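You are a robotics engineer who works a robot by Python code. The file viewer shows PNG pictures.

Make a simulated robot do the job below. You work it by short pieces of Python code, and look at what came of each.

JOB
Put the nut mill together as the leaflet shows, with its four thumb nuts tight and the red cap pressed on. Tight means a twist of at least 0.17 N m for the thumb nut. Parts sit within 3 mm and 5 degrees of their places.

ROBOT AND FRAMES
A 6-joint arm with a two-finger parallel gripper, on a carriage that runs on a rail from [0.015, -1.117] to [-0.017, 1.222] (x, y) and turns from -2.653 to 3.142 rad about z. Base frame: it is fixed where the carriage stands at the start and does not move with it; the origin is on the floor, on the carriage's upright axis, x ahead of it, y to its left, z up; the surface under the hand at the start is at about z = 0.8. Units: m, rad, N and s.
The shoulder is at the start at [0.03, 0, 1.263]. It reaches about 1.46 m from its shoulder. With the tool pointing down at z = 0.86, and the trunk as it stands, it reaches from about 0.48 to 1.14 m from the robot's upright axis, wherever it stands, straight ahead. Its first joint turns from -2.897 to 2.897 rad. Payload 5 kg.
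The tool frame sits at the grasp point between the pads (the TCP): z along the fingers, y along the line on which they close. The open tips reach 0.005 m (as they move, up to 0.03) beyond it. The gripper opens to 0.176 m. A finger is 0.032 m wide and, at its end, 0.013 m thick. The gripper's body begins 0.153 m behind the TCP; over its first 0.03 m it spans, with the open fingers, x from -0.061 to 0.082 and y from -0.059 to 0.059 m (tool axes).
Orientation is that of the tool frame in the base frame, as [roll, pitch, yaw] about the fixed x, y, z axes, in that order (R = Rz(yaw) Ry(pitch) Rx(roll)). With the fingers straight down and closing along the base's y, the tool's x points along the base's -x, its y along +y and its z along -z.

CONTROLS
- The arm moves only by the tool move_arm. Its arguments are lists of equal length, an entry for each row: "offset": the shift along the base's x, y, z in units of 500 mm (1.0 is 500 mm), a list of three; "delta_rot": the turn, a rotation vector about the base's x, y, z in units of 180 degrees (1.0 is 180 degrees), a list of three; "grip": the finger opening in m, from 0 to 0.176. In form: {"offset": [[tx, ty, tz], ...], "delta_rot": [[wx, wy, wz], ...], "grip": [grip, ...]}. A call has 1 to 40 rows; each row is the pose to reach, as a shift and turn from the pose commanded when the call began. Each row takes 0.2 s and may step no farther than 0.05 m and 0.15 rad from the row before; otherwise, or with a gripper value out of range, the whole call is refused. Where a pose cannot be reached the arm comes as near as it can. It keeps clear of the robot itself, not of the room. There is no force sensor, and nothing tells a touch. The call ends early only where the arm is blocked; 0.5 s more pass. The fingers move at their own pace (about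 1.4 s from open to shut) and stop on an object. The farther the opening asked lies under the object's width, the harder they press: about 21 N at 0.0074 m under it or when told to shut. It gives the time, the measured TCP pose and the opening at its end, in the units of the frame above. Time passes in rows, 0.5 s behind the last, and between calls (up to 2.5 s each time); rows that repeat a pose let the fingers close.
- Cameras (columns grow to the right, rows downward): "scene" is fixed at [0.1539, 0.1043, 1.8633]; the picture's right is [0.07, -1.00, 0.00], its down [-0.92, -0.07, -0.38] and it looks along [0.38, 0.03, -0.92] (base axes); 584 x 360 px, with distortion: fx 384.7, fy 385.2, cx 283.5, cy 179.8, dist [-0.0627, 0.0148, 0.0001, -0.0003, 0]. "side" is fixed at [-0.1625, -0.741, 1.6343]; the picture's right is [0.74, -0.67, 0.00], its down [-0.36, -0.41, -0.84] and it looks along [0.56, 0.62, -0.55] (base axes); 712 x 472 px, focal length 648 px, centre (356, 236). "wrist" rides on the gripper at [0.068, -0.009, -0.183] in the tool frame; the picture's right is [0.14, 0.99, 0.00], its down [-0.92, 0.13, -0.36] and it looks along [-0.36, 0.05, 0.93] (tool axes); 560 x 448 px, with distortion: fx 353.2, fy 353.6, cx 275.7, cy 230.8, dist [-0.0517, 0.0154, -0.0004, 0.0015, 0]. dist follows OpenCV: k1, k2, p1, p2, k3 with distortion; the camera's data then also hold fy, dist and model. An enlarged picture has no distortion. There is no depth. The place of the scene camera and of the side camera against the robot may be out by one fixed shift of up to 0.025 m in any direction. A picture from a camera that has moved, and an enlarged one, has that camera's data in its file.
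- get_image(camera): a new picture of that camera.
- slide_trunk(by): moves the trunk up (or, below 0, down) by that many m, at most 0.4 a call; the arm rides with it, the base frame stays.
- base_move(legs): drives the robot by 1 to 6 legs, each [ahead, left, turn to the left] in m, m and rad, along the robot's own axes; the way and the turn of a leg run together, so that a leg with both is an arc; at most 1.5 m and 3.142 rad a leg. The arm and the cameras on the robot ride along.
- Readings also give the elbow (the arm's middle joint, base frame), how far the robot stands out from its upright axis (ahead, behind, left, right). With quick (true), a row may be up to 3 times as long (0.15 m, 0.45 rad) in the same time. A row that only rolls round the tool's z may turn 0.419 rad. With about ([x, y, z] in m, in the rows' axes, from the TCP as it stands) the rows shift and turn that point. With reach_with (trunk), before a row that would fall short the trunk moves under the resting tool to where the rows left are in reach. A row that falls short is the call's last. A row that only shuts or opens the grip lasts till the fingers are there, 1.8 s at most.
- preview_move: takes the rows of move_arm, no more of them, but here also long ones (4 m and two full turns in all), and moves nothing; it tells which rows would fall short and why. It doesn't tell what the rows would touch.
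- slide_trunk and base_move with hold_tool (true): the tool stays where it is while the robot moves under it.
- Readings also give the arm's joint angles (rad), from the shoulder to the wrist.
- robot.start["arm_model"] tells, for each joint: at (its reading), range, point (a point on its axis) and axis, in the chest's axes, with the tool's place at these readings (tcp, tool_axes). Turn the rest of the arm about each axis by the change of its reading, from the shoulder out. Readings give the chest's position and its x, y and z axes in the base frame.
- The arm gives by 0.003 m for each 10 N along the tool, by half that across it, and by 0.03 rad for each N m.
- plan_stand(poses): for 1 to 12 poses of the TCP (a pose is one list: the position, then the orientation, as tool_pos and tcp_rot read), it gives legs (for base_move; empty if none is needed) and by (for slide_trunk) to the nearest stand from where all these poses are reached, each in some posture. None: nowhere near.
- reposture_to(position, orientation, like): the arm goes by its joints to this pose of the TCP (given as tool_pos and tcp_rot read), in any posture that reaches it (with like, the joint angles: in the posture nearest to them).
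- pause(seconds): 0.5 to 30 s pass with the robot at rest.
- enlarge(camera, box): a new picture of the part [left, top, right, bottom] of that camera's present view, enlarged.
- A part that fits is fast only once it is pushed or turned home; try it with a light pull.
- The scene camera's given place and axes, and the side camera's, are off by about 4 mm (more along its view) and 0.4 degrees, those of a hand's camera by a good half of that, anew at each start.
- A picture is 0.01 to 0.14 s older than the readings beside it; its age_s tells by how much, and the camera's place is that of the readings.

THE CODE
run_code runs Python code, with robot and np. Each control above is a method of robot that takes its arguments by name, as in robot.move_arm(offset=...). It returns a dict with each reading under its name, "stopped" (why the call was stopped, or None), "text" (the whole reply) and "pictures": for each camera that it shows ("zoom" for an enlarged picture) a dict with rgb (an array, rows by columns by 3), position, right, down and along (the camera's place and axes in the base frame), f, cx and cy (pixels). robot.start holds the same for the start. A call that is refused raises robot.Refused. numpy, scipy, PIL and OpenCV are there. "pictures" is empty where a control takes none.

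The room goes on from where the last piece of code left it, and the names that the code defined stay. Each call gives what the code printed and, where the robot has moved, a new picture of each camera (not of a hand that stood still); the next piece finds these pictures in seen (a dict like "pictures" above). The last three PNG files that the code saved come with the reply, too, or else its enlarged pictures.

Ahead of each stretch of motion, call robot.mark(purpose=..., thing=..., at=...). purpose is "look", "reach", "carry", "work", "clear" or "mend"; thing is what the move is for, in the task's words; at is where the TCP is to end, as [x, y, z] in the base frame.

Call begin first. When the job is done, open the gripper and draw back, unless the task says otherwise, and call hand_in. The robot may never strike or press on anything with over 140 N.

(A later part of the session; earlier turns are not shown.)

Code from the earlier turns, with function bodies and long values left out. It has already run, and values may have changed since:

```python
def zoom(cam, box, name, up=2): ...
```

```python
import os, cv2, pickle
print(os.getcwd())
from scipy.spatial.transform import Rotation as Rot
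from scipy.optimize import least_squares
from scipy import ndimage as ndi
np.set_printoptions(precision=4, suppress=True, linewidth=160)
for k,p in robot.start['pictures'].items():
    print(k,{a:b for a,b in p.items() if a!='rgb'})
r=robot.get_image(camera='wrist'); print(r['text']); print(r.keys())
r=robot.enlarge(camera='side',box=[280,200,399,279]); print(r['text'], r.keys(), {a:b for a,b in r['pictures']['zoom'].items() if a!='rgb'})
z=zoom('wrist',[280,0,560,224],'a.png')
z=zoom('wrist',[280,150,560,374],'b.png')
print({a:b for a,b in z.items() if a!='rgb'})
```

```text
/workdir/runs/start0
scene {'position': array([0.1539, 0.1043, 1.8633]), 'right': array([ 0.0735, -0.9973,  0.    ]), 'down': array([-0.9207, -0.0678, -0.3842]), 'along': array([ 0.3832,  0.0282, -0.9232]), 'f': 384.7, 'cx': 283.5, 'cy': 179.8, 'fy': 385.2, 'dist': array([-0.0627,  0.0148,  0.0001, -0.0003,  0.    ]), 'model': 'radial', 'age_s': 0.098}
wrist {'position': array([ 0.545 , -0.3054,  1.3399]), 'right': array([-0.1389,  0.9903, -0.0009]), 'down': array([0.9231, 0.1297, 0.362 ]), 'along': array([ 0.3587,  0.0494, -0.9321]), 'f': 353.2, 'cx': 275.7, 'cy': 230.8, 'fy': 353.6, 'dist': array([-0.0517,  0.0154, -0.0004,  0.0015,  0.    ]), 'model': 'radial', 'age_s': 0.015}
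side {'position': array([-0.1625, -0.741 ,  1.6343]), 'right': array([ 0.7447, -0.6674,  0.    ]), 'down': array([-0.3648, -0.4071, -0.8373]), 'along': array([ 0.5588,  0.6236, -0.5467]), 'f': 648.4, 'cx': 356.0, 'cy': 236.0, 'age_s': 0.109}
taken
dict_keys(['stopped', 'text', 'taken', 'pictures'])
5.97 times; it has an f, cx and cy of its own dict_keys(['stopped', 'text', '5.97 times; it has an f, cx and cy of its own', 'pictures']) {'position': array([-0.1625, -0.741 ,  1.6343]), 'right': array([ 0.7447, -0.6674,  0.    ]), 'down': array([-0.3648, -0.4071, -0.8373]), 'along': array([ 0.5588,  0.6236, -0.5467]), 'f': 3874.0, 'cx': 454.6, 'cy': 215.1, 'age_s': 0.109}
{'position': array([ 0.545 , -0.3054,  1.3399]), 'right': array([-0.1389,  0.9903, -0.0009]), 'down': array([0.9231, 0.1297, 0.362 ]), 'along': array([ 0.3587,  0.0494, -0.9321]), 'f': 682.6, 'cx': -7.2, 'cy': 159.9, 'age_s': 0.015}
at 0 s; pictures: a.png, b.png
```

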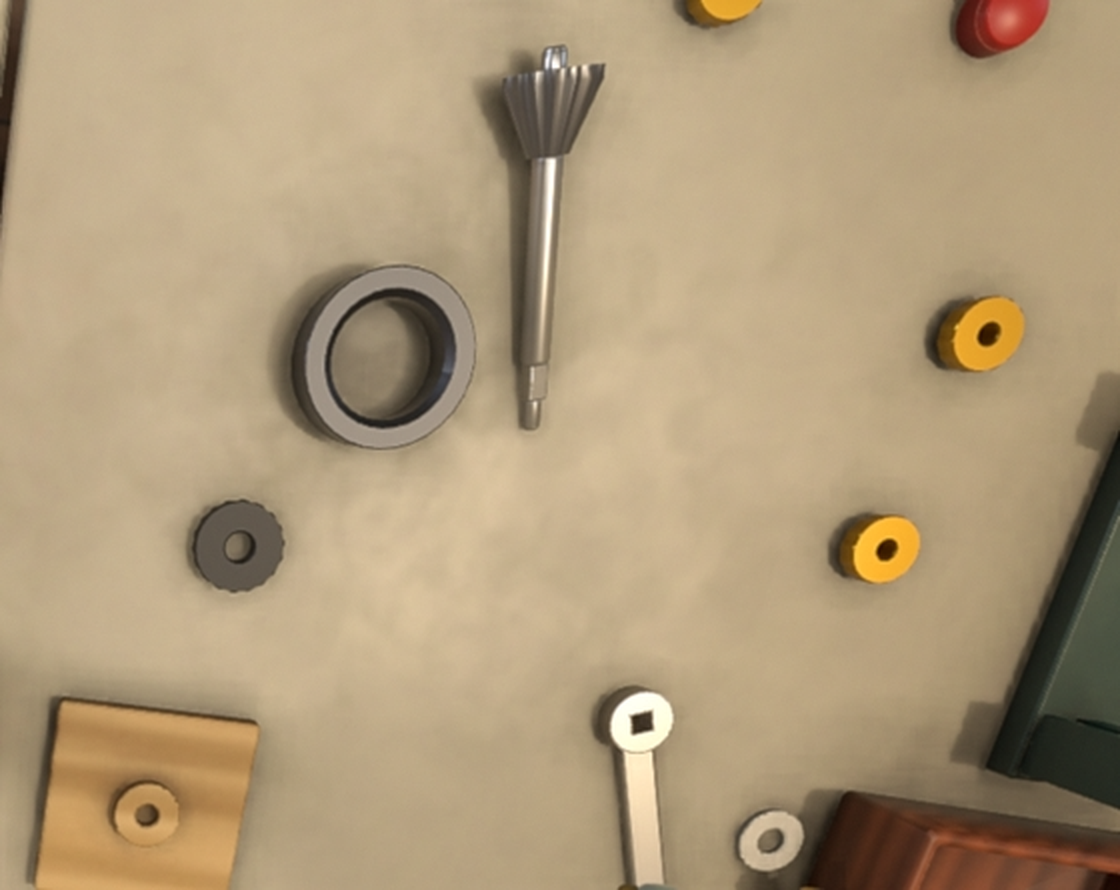

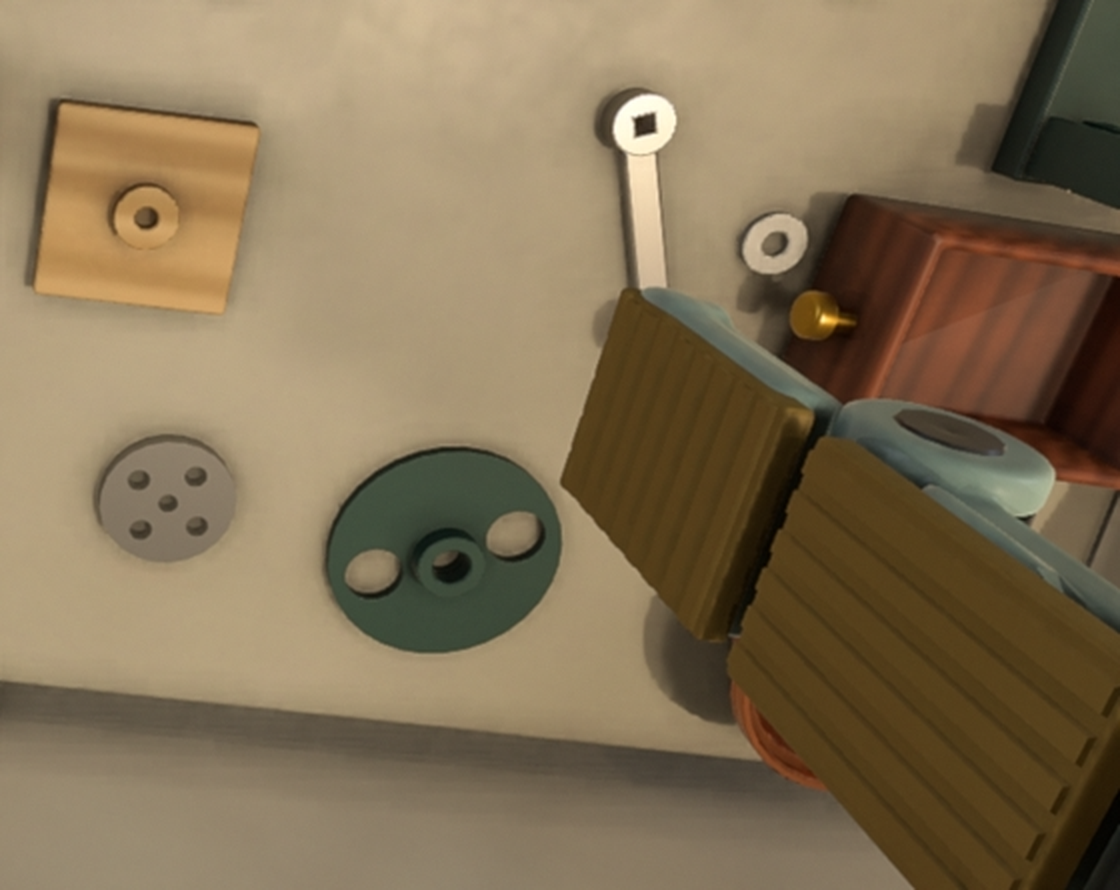

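```python
lib = r'''
import numpy as np, cv2
from PIL import Image, ImageDraw
from scipy.spatial.transform import Rotation as Rot
from scipy.optimize import least_squares
from scipy import ndimage as ndi
CAL={'scene':np.zeros(6),'side':np.zeros(6),'wrist':np.zeros(6)}  # dP (cam frame), drot (cam frame)
SIZE={'scene':(584,360),'side':(712,472),'wrist':(560,448)}
def orth(R):
    u,s,vt=np.linalg.svd(R); return u@vt
class View:
    def __init__(s,cam,z):
        s.cam=cam; s.img=z['rgb']; s.P0=np.array(z['position'],float)
        s.R0=orth(np.array([z['right'],z['down'],z['along']],float))
        s.f=z['f']; s.fy=z.get('fy',z['f']); s.cx=z['cx']; s.cy=z['cy']; s.dist=z.get('dist',None); s._sm=None
        s.dP=np.zeros(6)
    def pose(s,cal=None):
        c=(CAL[s.cam] if cal is None else cal)+s.dP
        return s.P0+s.R0.T@c[:3], Rot.from_rotvec(c[3:]).as_matrix()@s.R0
    def proj(s,X,cal=None):
        P,R=s.pose(cal); Y=(np.asarray(X,float)-P)@R.T
        x=Y[...,0]/Y[...,2]; y=Y[...,1]/Y[...,2]
        if s.dist is not None:
            k1,k2,p1,p2,k3=s.dist; r2=x*x+y*y; g=1+k1*r2+k2*r2*r2
            x,y=x*g+2*p1*x*y+p2*(r2+2*x*x), y*g+p1*(r2+2*y*y)+2*p2*x*y
        return np.stack([s.f*x+s.cx,s.fy*y+s.cy],-1)
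    def ray(s,u,v):
        P,R=s.pose(); x=(u-s.cx)/s.f; y=(v-s.cy)/s.fy
        if s.dist is not None:
            x,y=cv2.undistortPoints(np.array([[[x,y]]],float),np.eye(3),np.array(s.dist))[0,0]
        d=R.T@np.array([x,y,1.]); return P,d/np.linalg.norm(d)
    def onz(s,u,v,z):
        P,d=s.ray(u,v); return P+d*(z-P[2])/d[2]
    def sm(s):
        if s._sm is None: s._sm=ndi.gaussian_filter(np.sqrt(s.img.astype(np.float32)+8)*16,(0.8,0.8,0))
        return s._sm
def tri(rays):
    A=np.zeros((3,3)); b=np.zeros(3)
    for P,d in rays:
        M=np.eye(3)-np.outer(d,d); A+=M; b+=M@P
    X=np.linalg.solve(A,b)
    return X,[float(np.linalg.norm(np.cross(X-P,d))) for P,d in rays]
def circ(c,r,a0=0,a1=360,n=48,R=None):
    t=np.radians(np.linspace(a0,a1,n,endpoint=(abs(a1-a0)<360)))
    L=np.stack([r*np.cos(t),r*np.sin(t),0*t],-1); T=np.stack([-np.sin(t),np.cos(t),0*t],-1)
    if R is not None: L=L@R.T; T=T@R.T
    return np.asarray(c)+L,T
def seg(a,b,n=16,m=0.1):
    a=np.asarray(a,float); b=np.asarray(b,float); t=np.linspace(m,1-m,n)[:,None]
    return a+(b-a)*t, np.tile((b-a)/np.linalg.norm(b-a),(n,1))
def find_edges(v,X,T,w,thr=2.5):
    p=v.proj(X); q=v.proj(X+T*1e-4)-p; q/=np.linalg.norm(q,axis=1)[:,None]+1e-12
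    n=np.stack([q[:,1],-q[:,0]],-1); s=np.arange(-w-1,w+1.01,0.25); im=v.sm(); H,W=im.shape[:2]
    prof=0
    for o in (-1.5,0,1.5):
        pts=p[:,None]+n[:,None]*s[None,:,None]+q[:,None]*o
        prof=prof+np.stack([ndi.map_coordinates(im[...,c],[pts[...,1]-.5,pts[...,0]-.5],order=1,mode='nearest') for c in range(3)],-1)/3
    g=np.linalg.norm(prof[:,4:]-prof[:,:-4],axis=-1); ss=s[2:-2]
    gw=g*np.exp(-0.5*(ss/(1.2*w))**2)
    k=gw.argmax(1); off=np.zeros(len(p)); ok=np.zeros(len(p),bool)
    for i in range(len(p)):
        j=k[i]
        if 1<j<len(ss)-2 and g[i,j]>thr and 3<p[i,0]<W-3 and 3<p[i,1]<H-3:
            a=max(0,j-4); b=min(len(ss),j+5); ww=np.clip(g[i,a:b]-0.6*g[i,j],0,None)
            off[i]=(ww*ss[a:b]).sum()/ww.sum(); ok[i]=True
    return p+n*off[:,None],n,ok
def fit(model,p0,views,ws=(8,4,2.5,2),free=None,prior=None,verbose=True,thr=2.5,ret=False):
    # model(p,view)-> list of (X,T); p dict
    p=dict(p0); keys=list(free or p.keys())
    for w in ws:
        obs=[]
        for v in views:
            cs=model(p,v)
            X=np.concatenate([c[0] for c in cs]); T=np.concatenate([c[1] for c in cs])
            obs.append((v,)+find_edges(v,X,T,w,thr))
        def res(x):
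            q=dict(p); q.update(zip(keys,x)); out=[]
            for v,e,n,ok in obs:
                X=np.concatenate([c[0] for c in model(q,v)])
                out.append(((v.proj(X)-e)*n).sum(1)[ok])
            if prior:
                out.append(np.array([(q[k]-m)/sd for k,(m,sd) in prior.items()]))
            return np.concatenate(out)
        s=least_squares(res,[p[k] for k in keys],loss='cauchy',f_scale=max(0.4,w/5),x_scale=1e-3,diff_step=None)
        p.update(zip(keys,map(float,s.x)))
    if verbose:
        print({k:round(p[k],5) for k in keys},'med|r| %.2f n=%d'%(np.median(abs(s.fun)),len(s.fun)))
    return (p,obs) if ret else p
def overlay(v,cs,name=None,up=2,crop=None,pts=None,col=(0,255,255)):
    im=Image.fromarray(v.img).resize((v.img.shape[1]*up,v.img.shape[0]*up),Image.BICUBIC); d=ImageDraw.Draw(im)
    allp=[]
    for c in cs:
        for u,w in v.proj(c[0])*up: d.ellipse([u-1.1,w-1.1,u+0.6,w+0.6],fill=col); allp.append((u,w))
    if pts is not None:
        for u,w in v.proj(np.atleast_2d(pts))*up: d.line([u-6,w,u+6,w],fill=(255,0,255)); d.line([u,w-6,u,w+6],fill=(255,0,255))
    if crop and allp:
        a=np.array(allp); lo=np.maximum(a.min(0)-crop,0); hi=np.minimum(a.max(0)+crop,im.size)
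        if (hi>lo).all(): im=im.crop([int(lo[0]),int(lo[1]),int(hi[0]),int(hi[1])])
    if name: im.save(name)
    return im
def montage(ims,name,W=1500):
    x=y=h=0; pos=[]
    for im in ims:
        if x+im.width>W and x>0: x=0; y+=h+4; h=0
        pos.append((x,y)); x+=im.width+4; h=max(h,im.height)
    out=Image.new('RGB',(max(p[0]+i.width for p,i in zip(pos,ims)),y+h))
    for p,im in zip(pos,ims): out.paste(im,p)
    out.save(name)
def show(v,name=None,up=2):
    im=Image.fromarray(v.img).resize((v.img.shape[1]*up,v.img.shape[0]*up),Image.LANCZOS)
    if name: im.save(name)
    return im
'''
open('lib.py','w').write(lib); exec(lib)
def full(cam): return View(cam,robot.get_image(camera=cam)['pictures'][cam])
def zb(cam,box): return View(cam,robot.enlarge(camera=cam,box=[float(b) for b in box])['pictures']['zoom'])
FULL={c:View(c,robot.start['pictures'][c]) for c in SIZE}
def za(cam,X,k=6):
    if cam=='wrist': FULL['wrist']=full('wrist')
    u,v=FULL[cam].proj(X); W,H=SIZE[cam]; w=W/k/2; h=H/k/2
    u=min(max(u,w),W-w); v=min(max(v,h),H-h)
    return zb(cam,[round(u-w),round(v-h),round(u+w),round(v+h)])
sA=zb('scene',[215,148,315,228]); sB=zb('scene',[100,145,230,270]); sC=zb('scene',[260,80,430,185]); sD=zb('scene',[295,180,425,275])
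dA=zb('side',[255,200,375,295]); dB=zb('side',[125,155,275,265]); dC=zb('side',[345,190,555,320]); dD=zb('side',[280,275,480,405]); dE=zb('side',[440,270,560,365])
wA=zb('wrist',[280,0,560,224]); wB=zb('wrist',[280,150,560,374])
picks={
'studBL':[(sA,387,92),(dA,705,47)],'studBR':[(sA,792,115),(dA,1079,267)],'studFL':[(sA,343,473),(dA,251,245)],'studFR':[(sA,768,498),(dA,621,488)],
'nutA':[(sD,258,123),(dD,547,127),(wA,887,550)],'nutB':[(sD,227,312),(dD,323,225),(wA,988,333)],'nutC':[(sD,560,579),(dD,360,615)],'nutD':[(sD,747,620),(dD,509,780)],
'spacer':[(sD,876,92),(dD,1259,515),(wA,239,546)],'burr':[(sD,796,249),(dD,969,526),(wA,390,356)],
'washer':[(sC,395,553),(dC,352,586),(wA,771,840)],'crank':[(sC,556,644),(dC,425,724),(wA,642,721)],
'sieve':[(sC,891,291),(dE,968,201),(wB,168,503)],'block':[(sC,986,539),(dE,719,512),(wB,146,217)],'lid':[(sC,619,246),(dC,920,495),(wB,451,566)],
'bush':[(sB,813,465),(dB,932,793)],'h1':[(sB,362,377),(dB,582,430)],'h2':[(sB,609,392),(dB,815,600)],'h3':[(sB,304,625),(dB,183,582)],'h4':[(sB,562,641),(dB,405,768)],
'hopper':[(sC,251,166),(dC,550,178)],'cap':[(sD,299,567),(dD,122,428)],
}
PT={}
for k,l in picks.items():
    X,e=tri([v.ray(a/2,b/2) for v,a,b in l[:2]]); PT[k]=X
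    s=''
    if len(l)>2:
        v,a,b=l[2]; s=str(v.onz(a/2,b/2,X[2])-X)
    print(k,X,np.round(e,4),s)
```

```text
studBL [0.6058 0.2515 0.9021] [0.0033 0.0033] 
studBR [0.6072 0.1264 0.9021] [0.0033 0.0033] 
studFL [0.4808 0.2503 0.9023] [0.0034 0.0034] 
studFR [0.4824 0.1248 0.9025] [0.0033 0.0033] 
nutA [0.5403 0.0361 0.8165] [0.0034 0.0034] [ 0.0132 -0.0005  0.    ]
nutB [0.4639 0.0447 0.8167] [0.0032 0.0032] [ 0.0132 -0.0018  0.    ]
nutC [ 0.3724 -0.0803  0.8169] [0.0031 0.0031] 
nutD [ 0.3626 -0.1475  0.8174] [0.003 0.003] 
spacer [ 0.5724 -0.2037  0.8126] [0.0033 0.0033] [ 0.0137 -0.0006  0.    ]
burr [ 0.5012 -0.1669  0.8272] [0.003 0.003] [ 0.0133 -0.0011  0.    ]
washer [0.6589 0.0383 0.8076] [0.0039 0.0039] [ 0.0124 -0.0004  0.    ]
crank [ 0.6169 -0.0336  0.8156] [0.0032 0.0032] [ 0.0123 -0.0008  0.    ]
sieve [ 0.8097 -0.1869  0.8102] [0.0041 0.0041] [0.0134 0.0008 0.    ]
block [ 0.6781 -0.2214  0.8226] [0.0035 0.0035] [0.0139 0.0001 0.    ]
lid [ 0.8198 -0.059   0.8187] [0.0039 0.0039] [0.0124 0.0003 0.    ]
bush [0.4262 0.3494 0.8183] [0.0034 0.0034] 
h1 [0.4557 0.5843 0.8139] [0.0037 0.0037] 
h2 [0.4572 0.4586 0.8139] [0.0036 0.0036] 
h3 [0.3304 0.583  0.8143] [0.0035 0.0035] 
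h4 [0.3318 0.4575 0.8142] [0.0036 0.0036] 
hopper [0.8264 0.1141 0.8573] [0.0028 0.0028] 
cap [0.3698 0.0143 0.8176] [0.0029 0.0029]
at 0 s; pictures: 030_zoom.png, 031_zoom.png, 032_zoom.png
```

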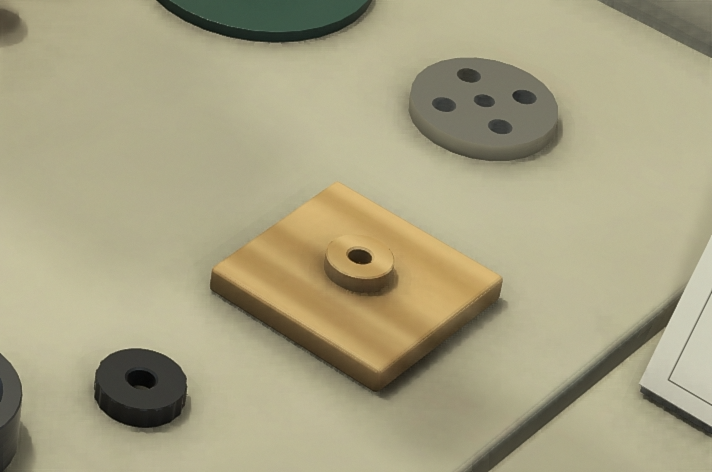

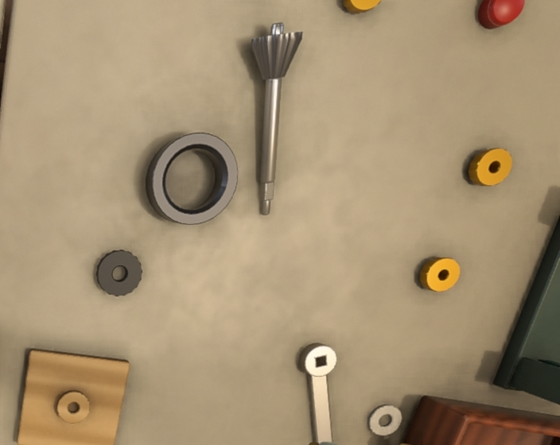

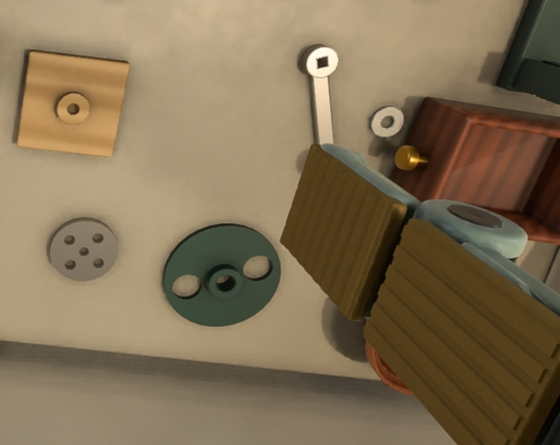

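```python
OBS=[]  # (name, view, u, v, sigma)
for k,l in picks.items():
    for v,a,b in l: OBS.append((k,v,a/2,b/2,0.6 if k not in('hopper','cap','burr') else 2.0))
def BA(OBS,PT,extra=None,verbose=True,posesd=(0.0002,0.0004)):
    names=sorted({o[0] for o in OBS}); cams=['scene','side','wrist']
    # one pose nudge per distinct wrist pose
    key=lambda v: tuple(np.round(np.r_[v.P0,v.R0[0]],4))
    wk=sorted({key(o[1]) for o in OBS if o[1].cam=='wrist'})
    x0=np.concatenate([CAL[c] for c in cams]+[np.zeros(3)]+[PT[n] for n in names]+[np.zeros(6*len(wk))])
    nP=21+3*len(names); oi=[names.index(o[0]) for o in OBS]; wi=[wk.index(key(o[1])) if o[1].cam=='wrist' else -1 for o in OBS]
    for o in OBS: o[1].dP=np.zeros(6)
    def res(x):
        cal={c:x[6*i:6*i+6] for i,c in enumerate(cams)}; sh=x[18:21]; P=x[21:nP].reshape(-1,3); W=x[nP:].reshape(-1,6)
        out=[(o[1].proj(P[i],cal[o[1].cam]+(W[j] if j>=0 else 0))-o[2:4])/o[4] for o,i,j in zip(OBS,oi,wi)]
        for c in ('scene','side'):
            out.append((cal[c][:3]-FULL[c].R0@sh)/np.array([.003,.003,.005])); out.append(cal[c][3:]/0.005)
        out+= [sh/0.012, cal['wrist'][:3]/np.array([.0017,.0017,.003]), cal['wrist'][3:]/0.003, (W[:,:3]/posesd[0]).ravel(),(W[:,3:]/posesd[1]).ravel()]
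        if extra: out.append(np.array(extra(dict(zip(names,P)))))
        return np.concatenate(out)
    s=least_squares(res,x0,x_scale=1e-3,loss='soft_l1',f_scale=2.0)
    x=s.x
    for i,c in enumerate(cams): CAL[c]=x[6*i:6*i+6].copy()
    for n,p in zip(names,x[21:nP].reshape(-1,3)): PT[n]=p.copy()
    sd=np.sqrt(np.diag(np.linalg.inv(s.jac.T@s.jac)))
    if verbose:
        for i,c in enumerate(cams): print(c,CAL[c]*1000,'+-',sd[6*i:6*i+6]*1000)
        print('shift',x[18:21], 'nudges',np.round(x[nP:].reshape(-1,6)*1000,2).tolist())
        for i,n in enumerate(names): print(n,PT[n],np.round(sd[21+3*i:24+3*i]*1000,1),[ (o[1].cam[:2],np.round(s.fun[2*j:2*j+2]*o[4],1).tolist()) for j,o in enumerate(OBS) if o[0]==n])
    return s
def extra(P):
    o=[]
    for g in (['studBL','studBR','studFL','studFR'],['nutA','nutB','nutC','nutD'],['h1','h2','h3','h4']):
        z=np.array([P[k][2] for k in g]); o+=list((z-z.mean())/0.0001)
    return o
s=BA(OBS,PT,extra)
```

```text
scene [ 1.6778 -8.4094  5.7444  0.1702  2.4026  1.9896] +- [4.0127 4.3072 4.8495 3.0995 3.0522 2.3169]
side [ 9.686  -1.0741  6.5391 -3.0697 -1.9025  3.7248] +- [3.9535 3.5375 5.7662 1.7104 2.4286 2.0904]
wrist [ 0.0557 -0.1552 -0.3431 -0.2963  0.412  -1.7821] +- [1.6852 1.6903 2.9302 2.5783 2.7283 2.3406]
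shift [ 0.0103 -0.0015 -0.0023] nudges [[0.0, -0.0, -0.0, -0.01, 0.01, -0.03]]
block [ 0.6921 -0.221   0.8209] [2.7 2.3 4.7] [('sc', [-0.1, -0.2]), ('si', [0.1, 0.0]), ('wr', [0.1, -0.3])]
burr [ 0.5144 -0.1671  0.8256] [2.6 2.5 4.9] [('sc', [0.5, -0.1]), ('si', [-0.3, 0.2]), ('wr', [0.2, 0.4])]
bush [0.4385 0.3494 0.817 ] [2.8 4.7 4.8] [('sc', [0.1, -0.1]), ('si', [-0.1, 0.0])]
cap [0.3828 0.0142 0.8157] [2.9 3.3 5. ] [('sc', [0.2, -0.4]), ('si', [-0.3, 0.1])]
crank [ 0.6299 -0.0335  0.8144] [2.6 2.8 4.7] [('sc', [0.5, -0.2]), ('si', [-0.5, 0.2]), ('wr', [0.0, 0.5])]
h1 [0.4676 0.5844 0.8129] [3.1 6.2 4.9] [('sc', [-0.0, -0.0]), ('si', [0.0, 0.0])]
h2 [0.4691 0.4585 0.8129] [2.9 5.4 4.9] [('sc', [0.1, 0.1]), ('si', [0.0, -0.1])]
h3 [0.3423 0.5829 0.8129] [3.2 6.2 4.9] [('sc', [0.0, -0.2]), ('si', [-0.1, 0.1])]
h4 [0.3437 0.4573 0.8129] [3.1 5.4 4.9] [('sc', [-0.1, 0.2]), ('si', [0.1, -0.0])]
hopper [0.8397 0.1148 0.8565] [4.2 3.9 5.2] [('sc', [0.7, -1.3]), ('si', [-1.0, 0.6])]
lid [ 0.8332 -0.0584  0.8176] [3.3 2.8 4.8] [('sc', [0.1, 0.1]), ('si', [-0.1, 0.1]), ('wr', [0.0, 0.3])]
nutA [0.5534 0.0366 0.815 ] [2.5 3.1 4.6] [('sc', [-0.2, -0.2]), ('si', [-0.1, -0.2]), ('wr', [-0.5, -0.4])]
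nutB [0.4769 0.0447 0.815 ] [2.5 3.1 4.6] [('sc', [0.1, -0.2]), ('si', [0.1, 0.1]), ('wr', [0.3, -0.1])]
nutC [ 0.3855 -0.0804  0.815 ] [2.6 2.7 4.6] [('sc', [0.0, 0.1]), ('si', [0.0, -0.1])]
nutD [ 0.3759 -0.1476  0.815 ] [2.6 2.5 4.6] [('sc', [-0.1, -0.2]), ('si', [-0.0, 0.2])]
sieve [ 0.8237 -0.1862  0.8086] [3.2 2.4 4.9] [('sc', [-0.3, 0.3]), ('si', [0.1, -0.2]), ('wr', [-0.2, -0.1])]
spacer [ 0.586  -0.2036  0.8108] [2.4 2.3 4.7] [('sc', [0.2, -0.1]), ('si', [-0.0, 0.1]), ('wr', [0.2, 0.1])]
studBL [0.6183 0.2519 0.901 ] [2.7 4.  4.2] [('sc', [0.1, -0.3]), ('si', [-0.2, 0.1])]
studBR [0.6198 0.1267 0.901 ] [2.6 3.4 4.2] [('sc', [0.2, -0.1]), ('si', [-0.1, -0.1])]
studFL [0.4931 0.2505 0.901 ] [2.7 4.  4.2] [('sc', [-0.2, 0.4]), ('si', [0.3, -0.1])]
studFR [0.4949 0.125  0.901 ] [2.6 3.4 4.2] [('sc', [-0.2, 0.2]), ('si', [0.2, 0.0])]
washer [0.6719 0.0388 0.8063] [2.7 3.1 4.7] [('sc', [-0.2, 0.5]), ('si', [0.2, -0.2]), ('wr', [-0.1, 0.1])]
at 0 s; pictures: none, as the robot has not moved
```

```python
vb_s=[za('scene',[0.61,0.19,0.86]),za('scene',[0.50,0.19,0.86])]
vb_d=[za('side',[0.56,0.19,0.87]),za('side',[0.54,0.17,0.84])]
def crop(v,X,half,up):
    u,w=v.proj(X); a=int(u-half); b=int(w-half)
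    return Image.fromarray(v.img).crop([a,b,a+2*half,b+2*half]).resize((2*half*up,2*half*up),Image.BICUBIC),(a,b)
def gam(im,g=0.6): return im.point(lambda x:int(255*(x/255)**g))
ims=[]
for k,v in (('studBL',vb_s[0]),('studBR',vb_s[0]),('studFL',vb_s[1]),('studFR',vb_s[1])):
    im,o=crop(v,PT[k]-[0,0,0.03],50,6); ims.append(gam(im)); print(k,o)
montage(ims,'a.png',1300)
ims=[]
for k in ('studBL','studBR','studFL','studFR'):
    im,o=crop(vb_d[0],PT[k]-[0,0,0.02],60,5); ims.append(gam(im)); print(k,o)
montage(ims,'b.png',1300)
```

```text
studBL (114, 92)
studBR (377, 107)
studFL (107, 126)
studFR (381, 142)
studBL (314, 28)
studBR (537, 162)
studFL (43, 149)
studFR (264, 297)
at 0 s; pictures: a.png, b.png
```

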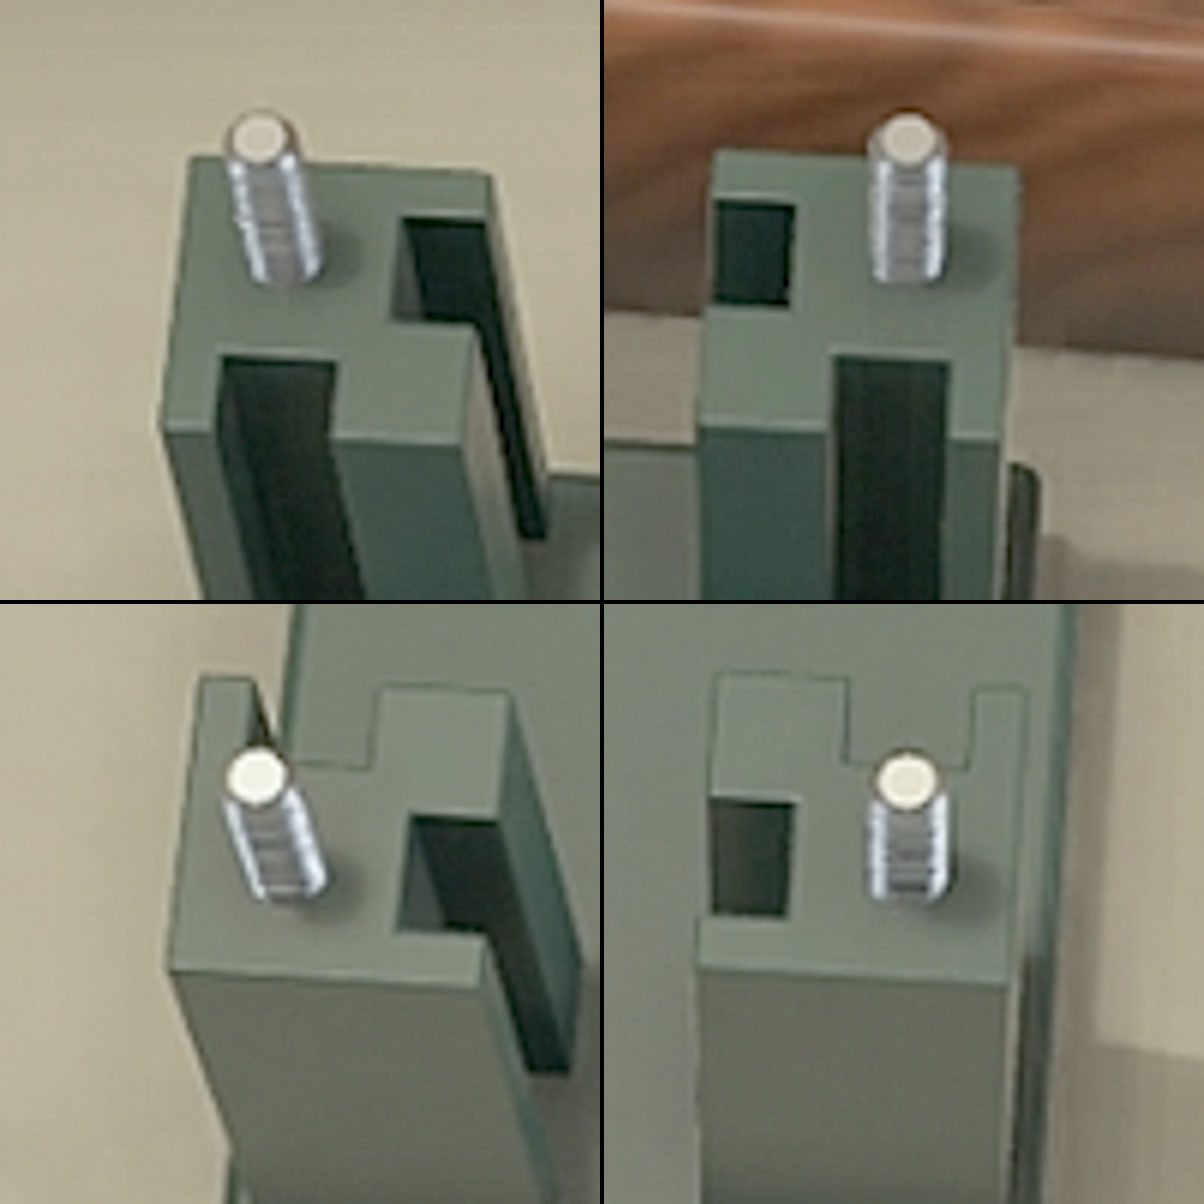

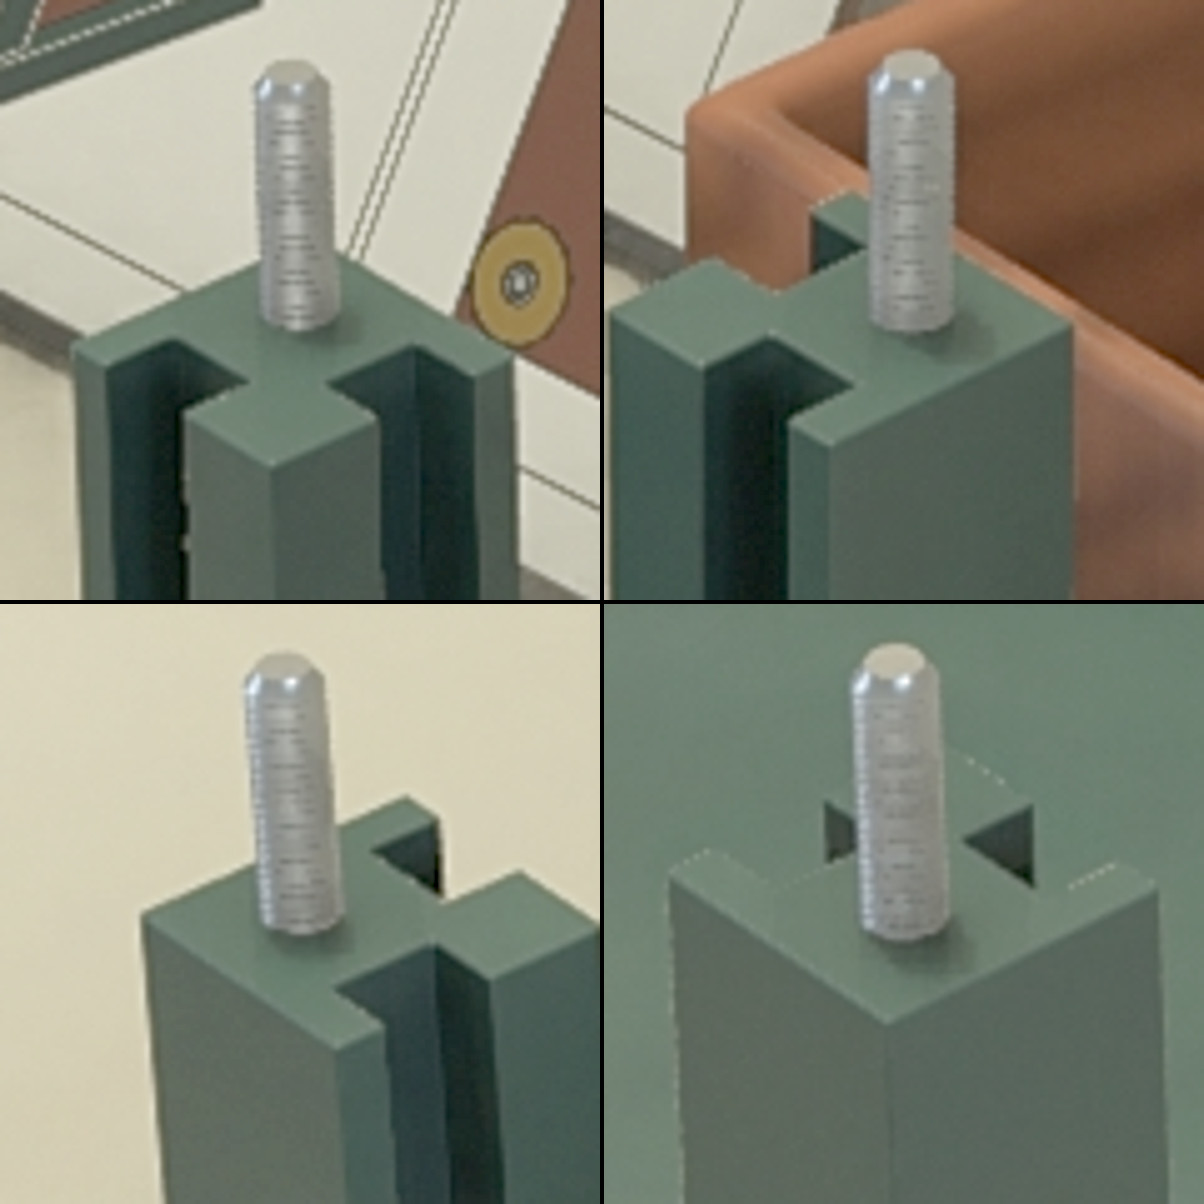

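```python
def Rz(a): return Rot.from_euler('z',a).as_matrix()
def base_model(p,v,plate=True):
    R=Rz(p['yaw']); c=np.array([p['x'],p['y'],0]); out=[]
    a,b,g0,g1,gd,zt=p['a'],p['b'],p['g0'],p['g1'],p['gd'],p['zt']
    poly=[(a,a),(a,b),(g1,b),(g1,gd),(g0,gd),(g0,b),(b,b),(b,g0),(gd,g0),(gd,g1),(b,g1),(b,a)]
    for sx in (1,-1):
        for sy in (1,-1):
            for i in range(12):
                A=poly[i]; B=poly[(i+1)%12]
                n=8 if i in(0,11) else 3
                out.append(seg(c+R@[sx*A[0],sy*A[1],zt],c+R@[sx*B[0],sy*B[1],zt],n,0.25))
            out.append(circ(c+R@[sx*p['s'],sy*p['s'],p['zs']],p['rs'],n=10))
    return out
B=dict(x=0.5565,y=0.1885,yaw=0.012,a=0.0712,b=0.0465,g0=0.0575,g1=0.0668,gd=0.0535,zt=0.879,s=0.0627,zs=0.901,rs=0.002)
B=fit(base_model,B,vb_s+vb_d[:1],ws=(4,3,2,1.5))
montage([overlay(v,base_model(B,v),up=2) for v in vb_s],'a.png',1300)
overlay(vb_d[0],base_model(B,v),'b.png')
vw_s=za('scene',[0.575,0.54,0.84]); vw_d=za('side',[0.575,0.54,0.84])
montage([show(vw_s),show(vw_d)],'c.png')
```

```text
{'x': 0.55641, 'y': 0.18855, 'yaw': 0.01299, 'a': 0.0712, 'b': 0.04719, 'g0': 0.0577, 'g1': 0.06679, 'gd': 0.0539, 'zt': 0.87983, 's': 0.06277, 'zs': 0.90102, 'rs': 0.00194} med|r| 0.27 n=447
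at 0 s; pictures: a.png, b.png, c.png
```

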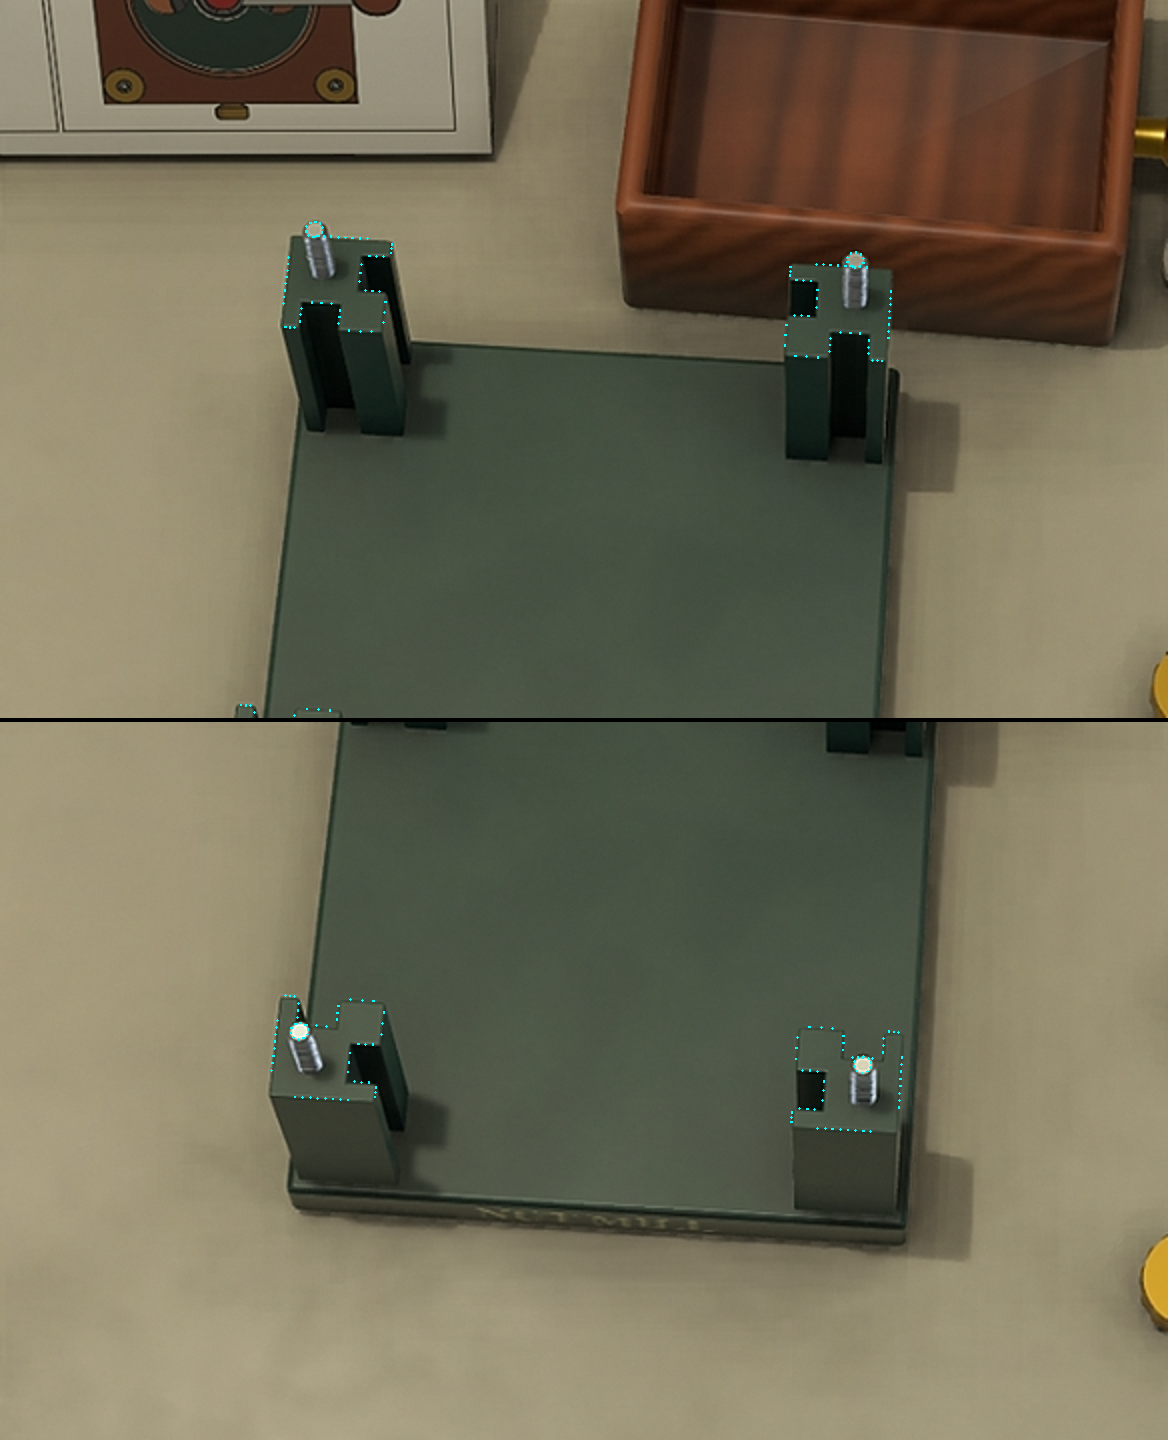

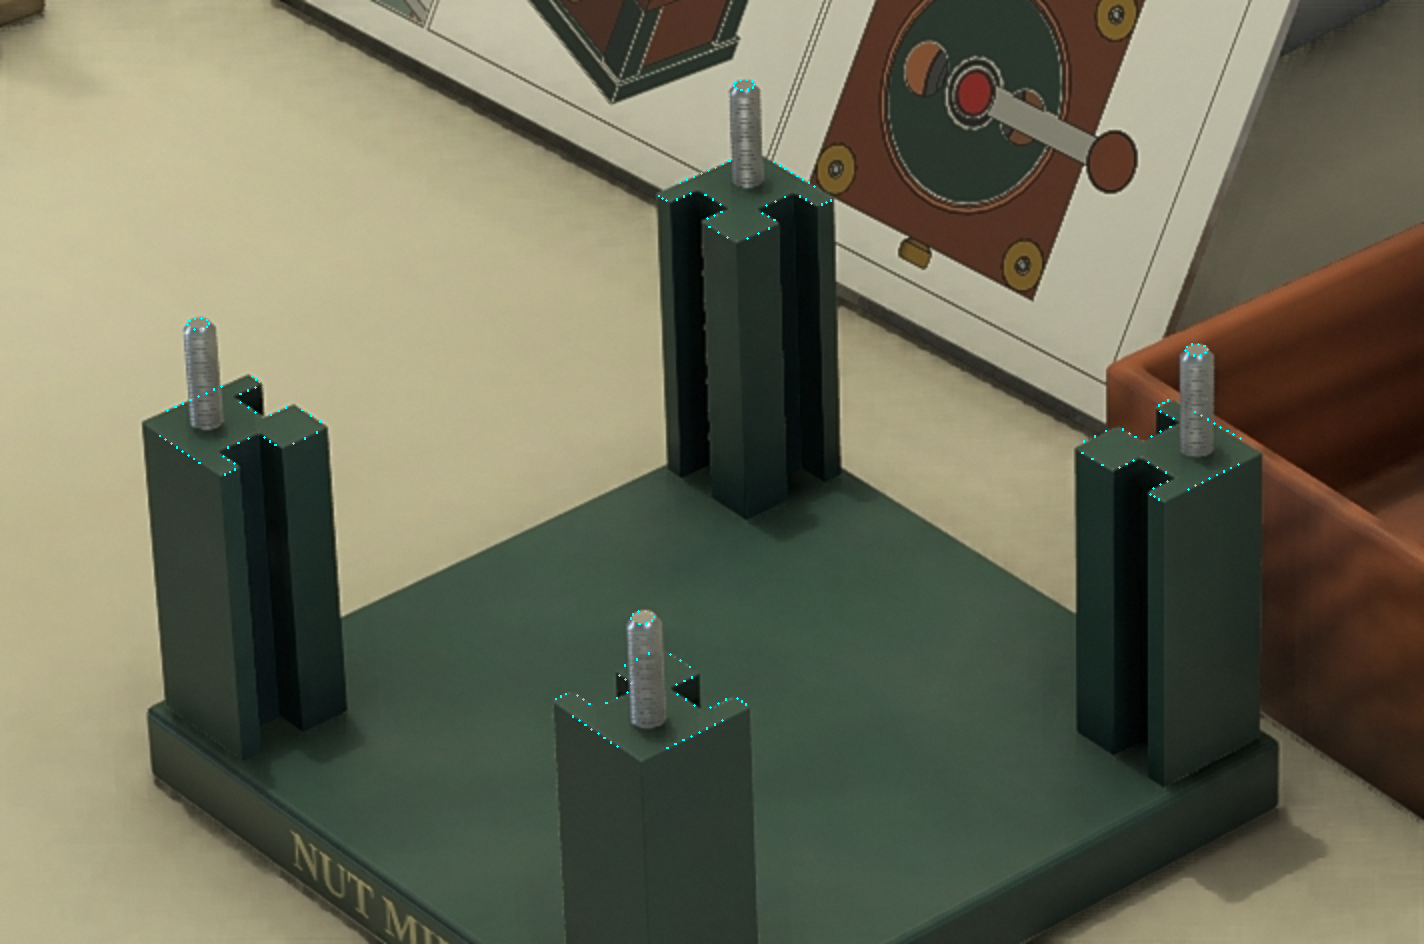

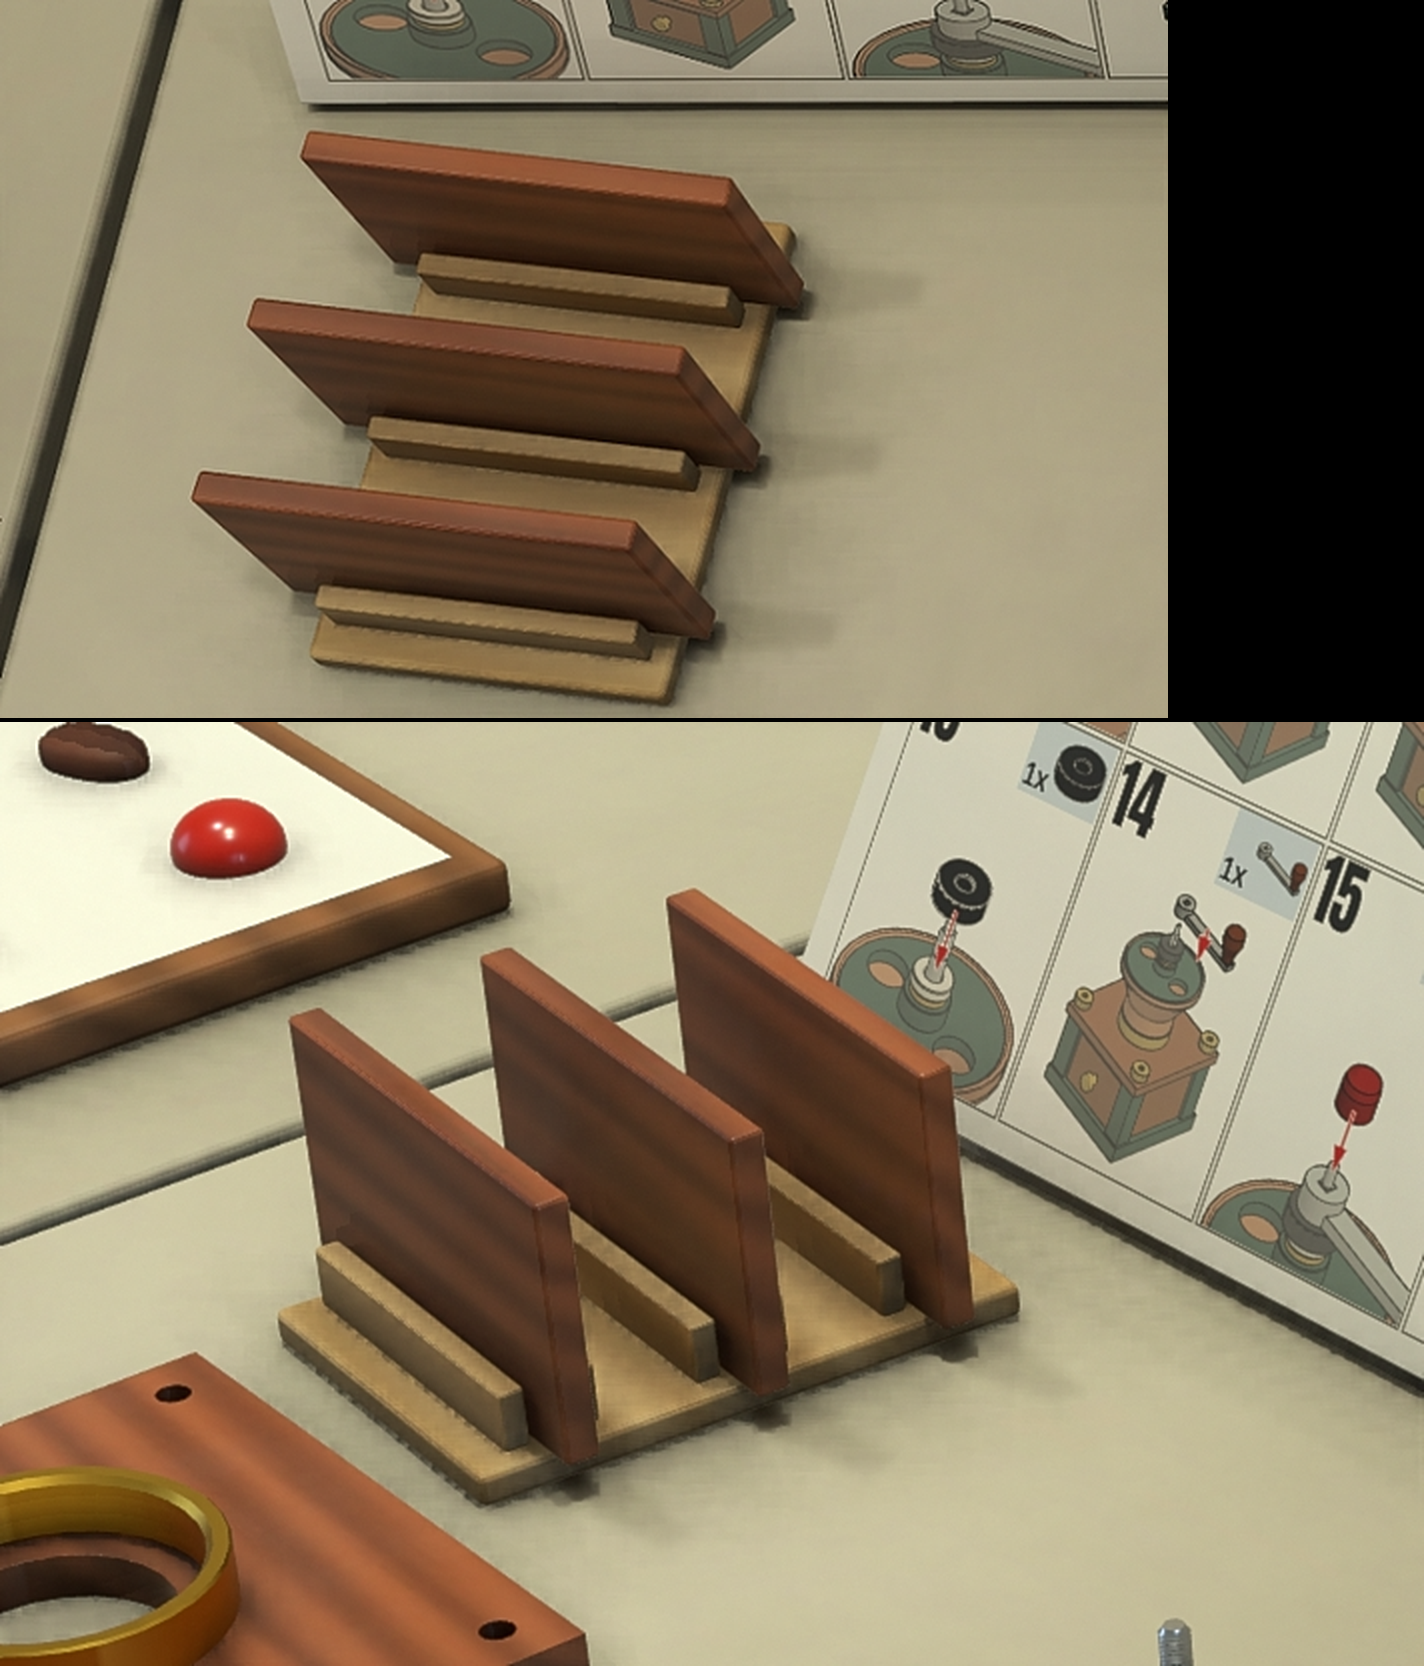

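```python
import itertools
def box_edges(c,R,h,P,crease=False,n=14,skip=None,m=0.1):
    # c centre, R axes (columns), h half sizes, P camera position
    out=[]; Pl=R.T@(P-c)
    for ax in range(3):
        a,b=[i for i in range(3) if i!=ax]
        for sa in (1,-1):
            for sb in (1,-1):
                fa=sa*Pl[a]>h[a]; fb=sb*Pl[b]>h[b]
                if (fa!=fb) or (crease and fa and fb):
                    A=np.zeros(3); A[a]=sa*h[a]; A[b]=sb*h[b]; Bq=A.copy(); A[ax]=-h[ax]; Bq[ax]=h[ax]
                    if skip and skip(A,Bq): continue
                    out.append((A,Bq,max(4,int(n*h[ax]/max(h)))))
    return out
def mk_box(p0,views,hf,Rf,cf,**kw):
    E={id(v):box_edges(cf(p0),Rf(p0),hf(p0),v.pose()[0],**kw) for v in views}; h0=np.array(hf(p0))
    def model(p,v):
        c=cf(p); R=Rf(p); k=np.array(hf(p))/h0
        return [seg(c+R@(A*k),c+R@(Bq*k),n,0.15) for A,Bq,n in E[id(v)]]
    return model
def T2(*l): return tri([v.ray(a/2,b/2) for v,a,b in l])
Wl=[]
for (sl,sr,dl,dr) in (((200,486),(632,534),(305,1018-722),(552,1200-722)),((255,312),(681,361),(497,956-722),(746,1137-722)),((308,144),(726,192),(682,897-722),(934,1070-722))):
    a,e1=T2((vw_s,*sl),(vw_d,*dl)); b,e2=T2((vw_s,*sr),(vw_d,*dr))
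    m=(a+b)/2; d=a-b
    p=dict(x=m[0],y=m[1],z=m[2],yaw=np.arctan2(-d[0],d[1]),tilt=0.,L=np.linalg.norm(d),t=0.008,H=0.064)
    hf=lambda p:[p['t']/2,p['L']/2,p['H']/2]; Rf=lambda p:Rz(p['yaw'])@Rot.from_euler('y',p['tilt']).as_matrix(); cf=lambda p:np.array([p['x'],p['y'],p['z']])-Rf(p)[:,2]*p['H']/2
    mod=mk_box(p,[vw_s,vw_d],hf,Rf,cf,n=24,skip=lambda A,B_: A[2]<0 and B_[2]<0 and abs(A[1]-B_[1])>0.01)
    p=fit(mod,p,[vw_s,vw_d],ws=(5,3,2,1.5)); Wl.append((p,mod))
montage([overlay(v,sum([m(p,v) for p,m in Wl],[]),crop=30) for v in (vw_s,vw_d)],'a.png')
# leaflet corners
ls=zb('scene',[90,48,265,158]); ld=zb('side',[235,65,395,225])
for nm,a,b in (('TL',(21*2,27*2),(457,22)),('TR',(538*2,27*2),(1170,275))):
    print(nm,T2((ls,*a),(ld,*b)))
print('BL',ls.onz(118,340,0.803),'BR',ls.onz(553,340,0.803))
vd_s=za('scene',[0.71,0.10,0.83]); vd_d=za('side',[0.71,0.10,0.83])
montage([show(vd_s),show(vd_d)],'b.png')
```

```text
{'x': 0.52144, 'y': 0.55991, 'z': 0.87165, 'yaw': -0.04299, 'tilt': 0.00102, 'L': 0.10523, 't': 0.00724, 'H': 0.06377} med|r| 0.08 n=115
{'x': 0.56647, 'y': 0.55774, 'z': 0.87167, 'yaw': -0.04324, 'tilt': -0.00066, 'L': 0.10529, 't': 0.00723, 'H': 0.06372} med|r| 0.11 n=119
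{'x': 0.61151, 'y': 0.55557, 'z': 0.87167, 'yaw': -0.0444, 'tilt': -0.00027, 'L': 0.1054, 't': 0.00723, 'H': 0.06361} med|r| 0.08 n=117
TL (array([0.8054, 0.6544, 1.0693]), [0.0009592042536503664, 0.0009592042536502612])
TR (array([0.8403, 0.2363, 1.0669]), [0.00023230184302430607, 0.00023230184302444848])
BL [0.6573 0.6443 0.803 ] BR [0.689  0.2256 0.803 ]
at 0 s; pictures: a.png, b.png
```

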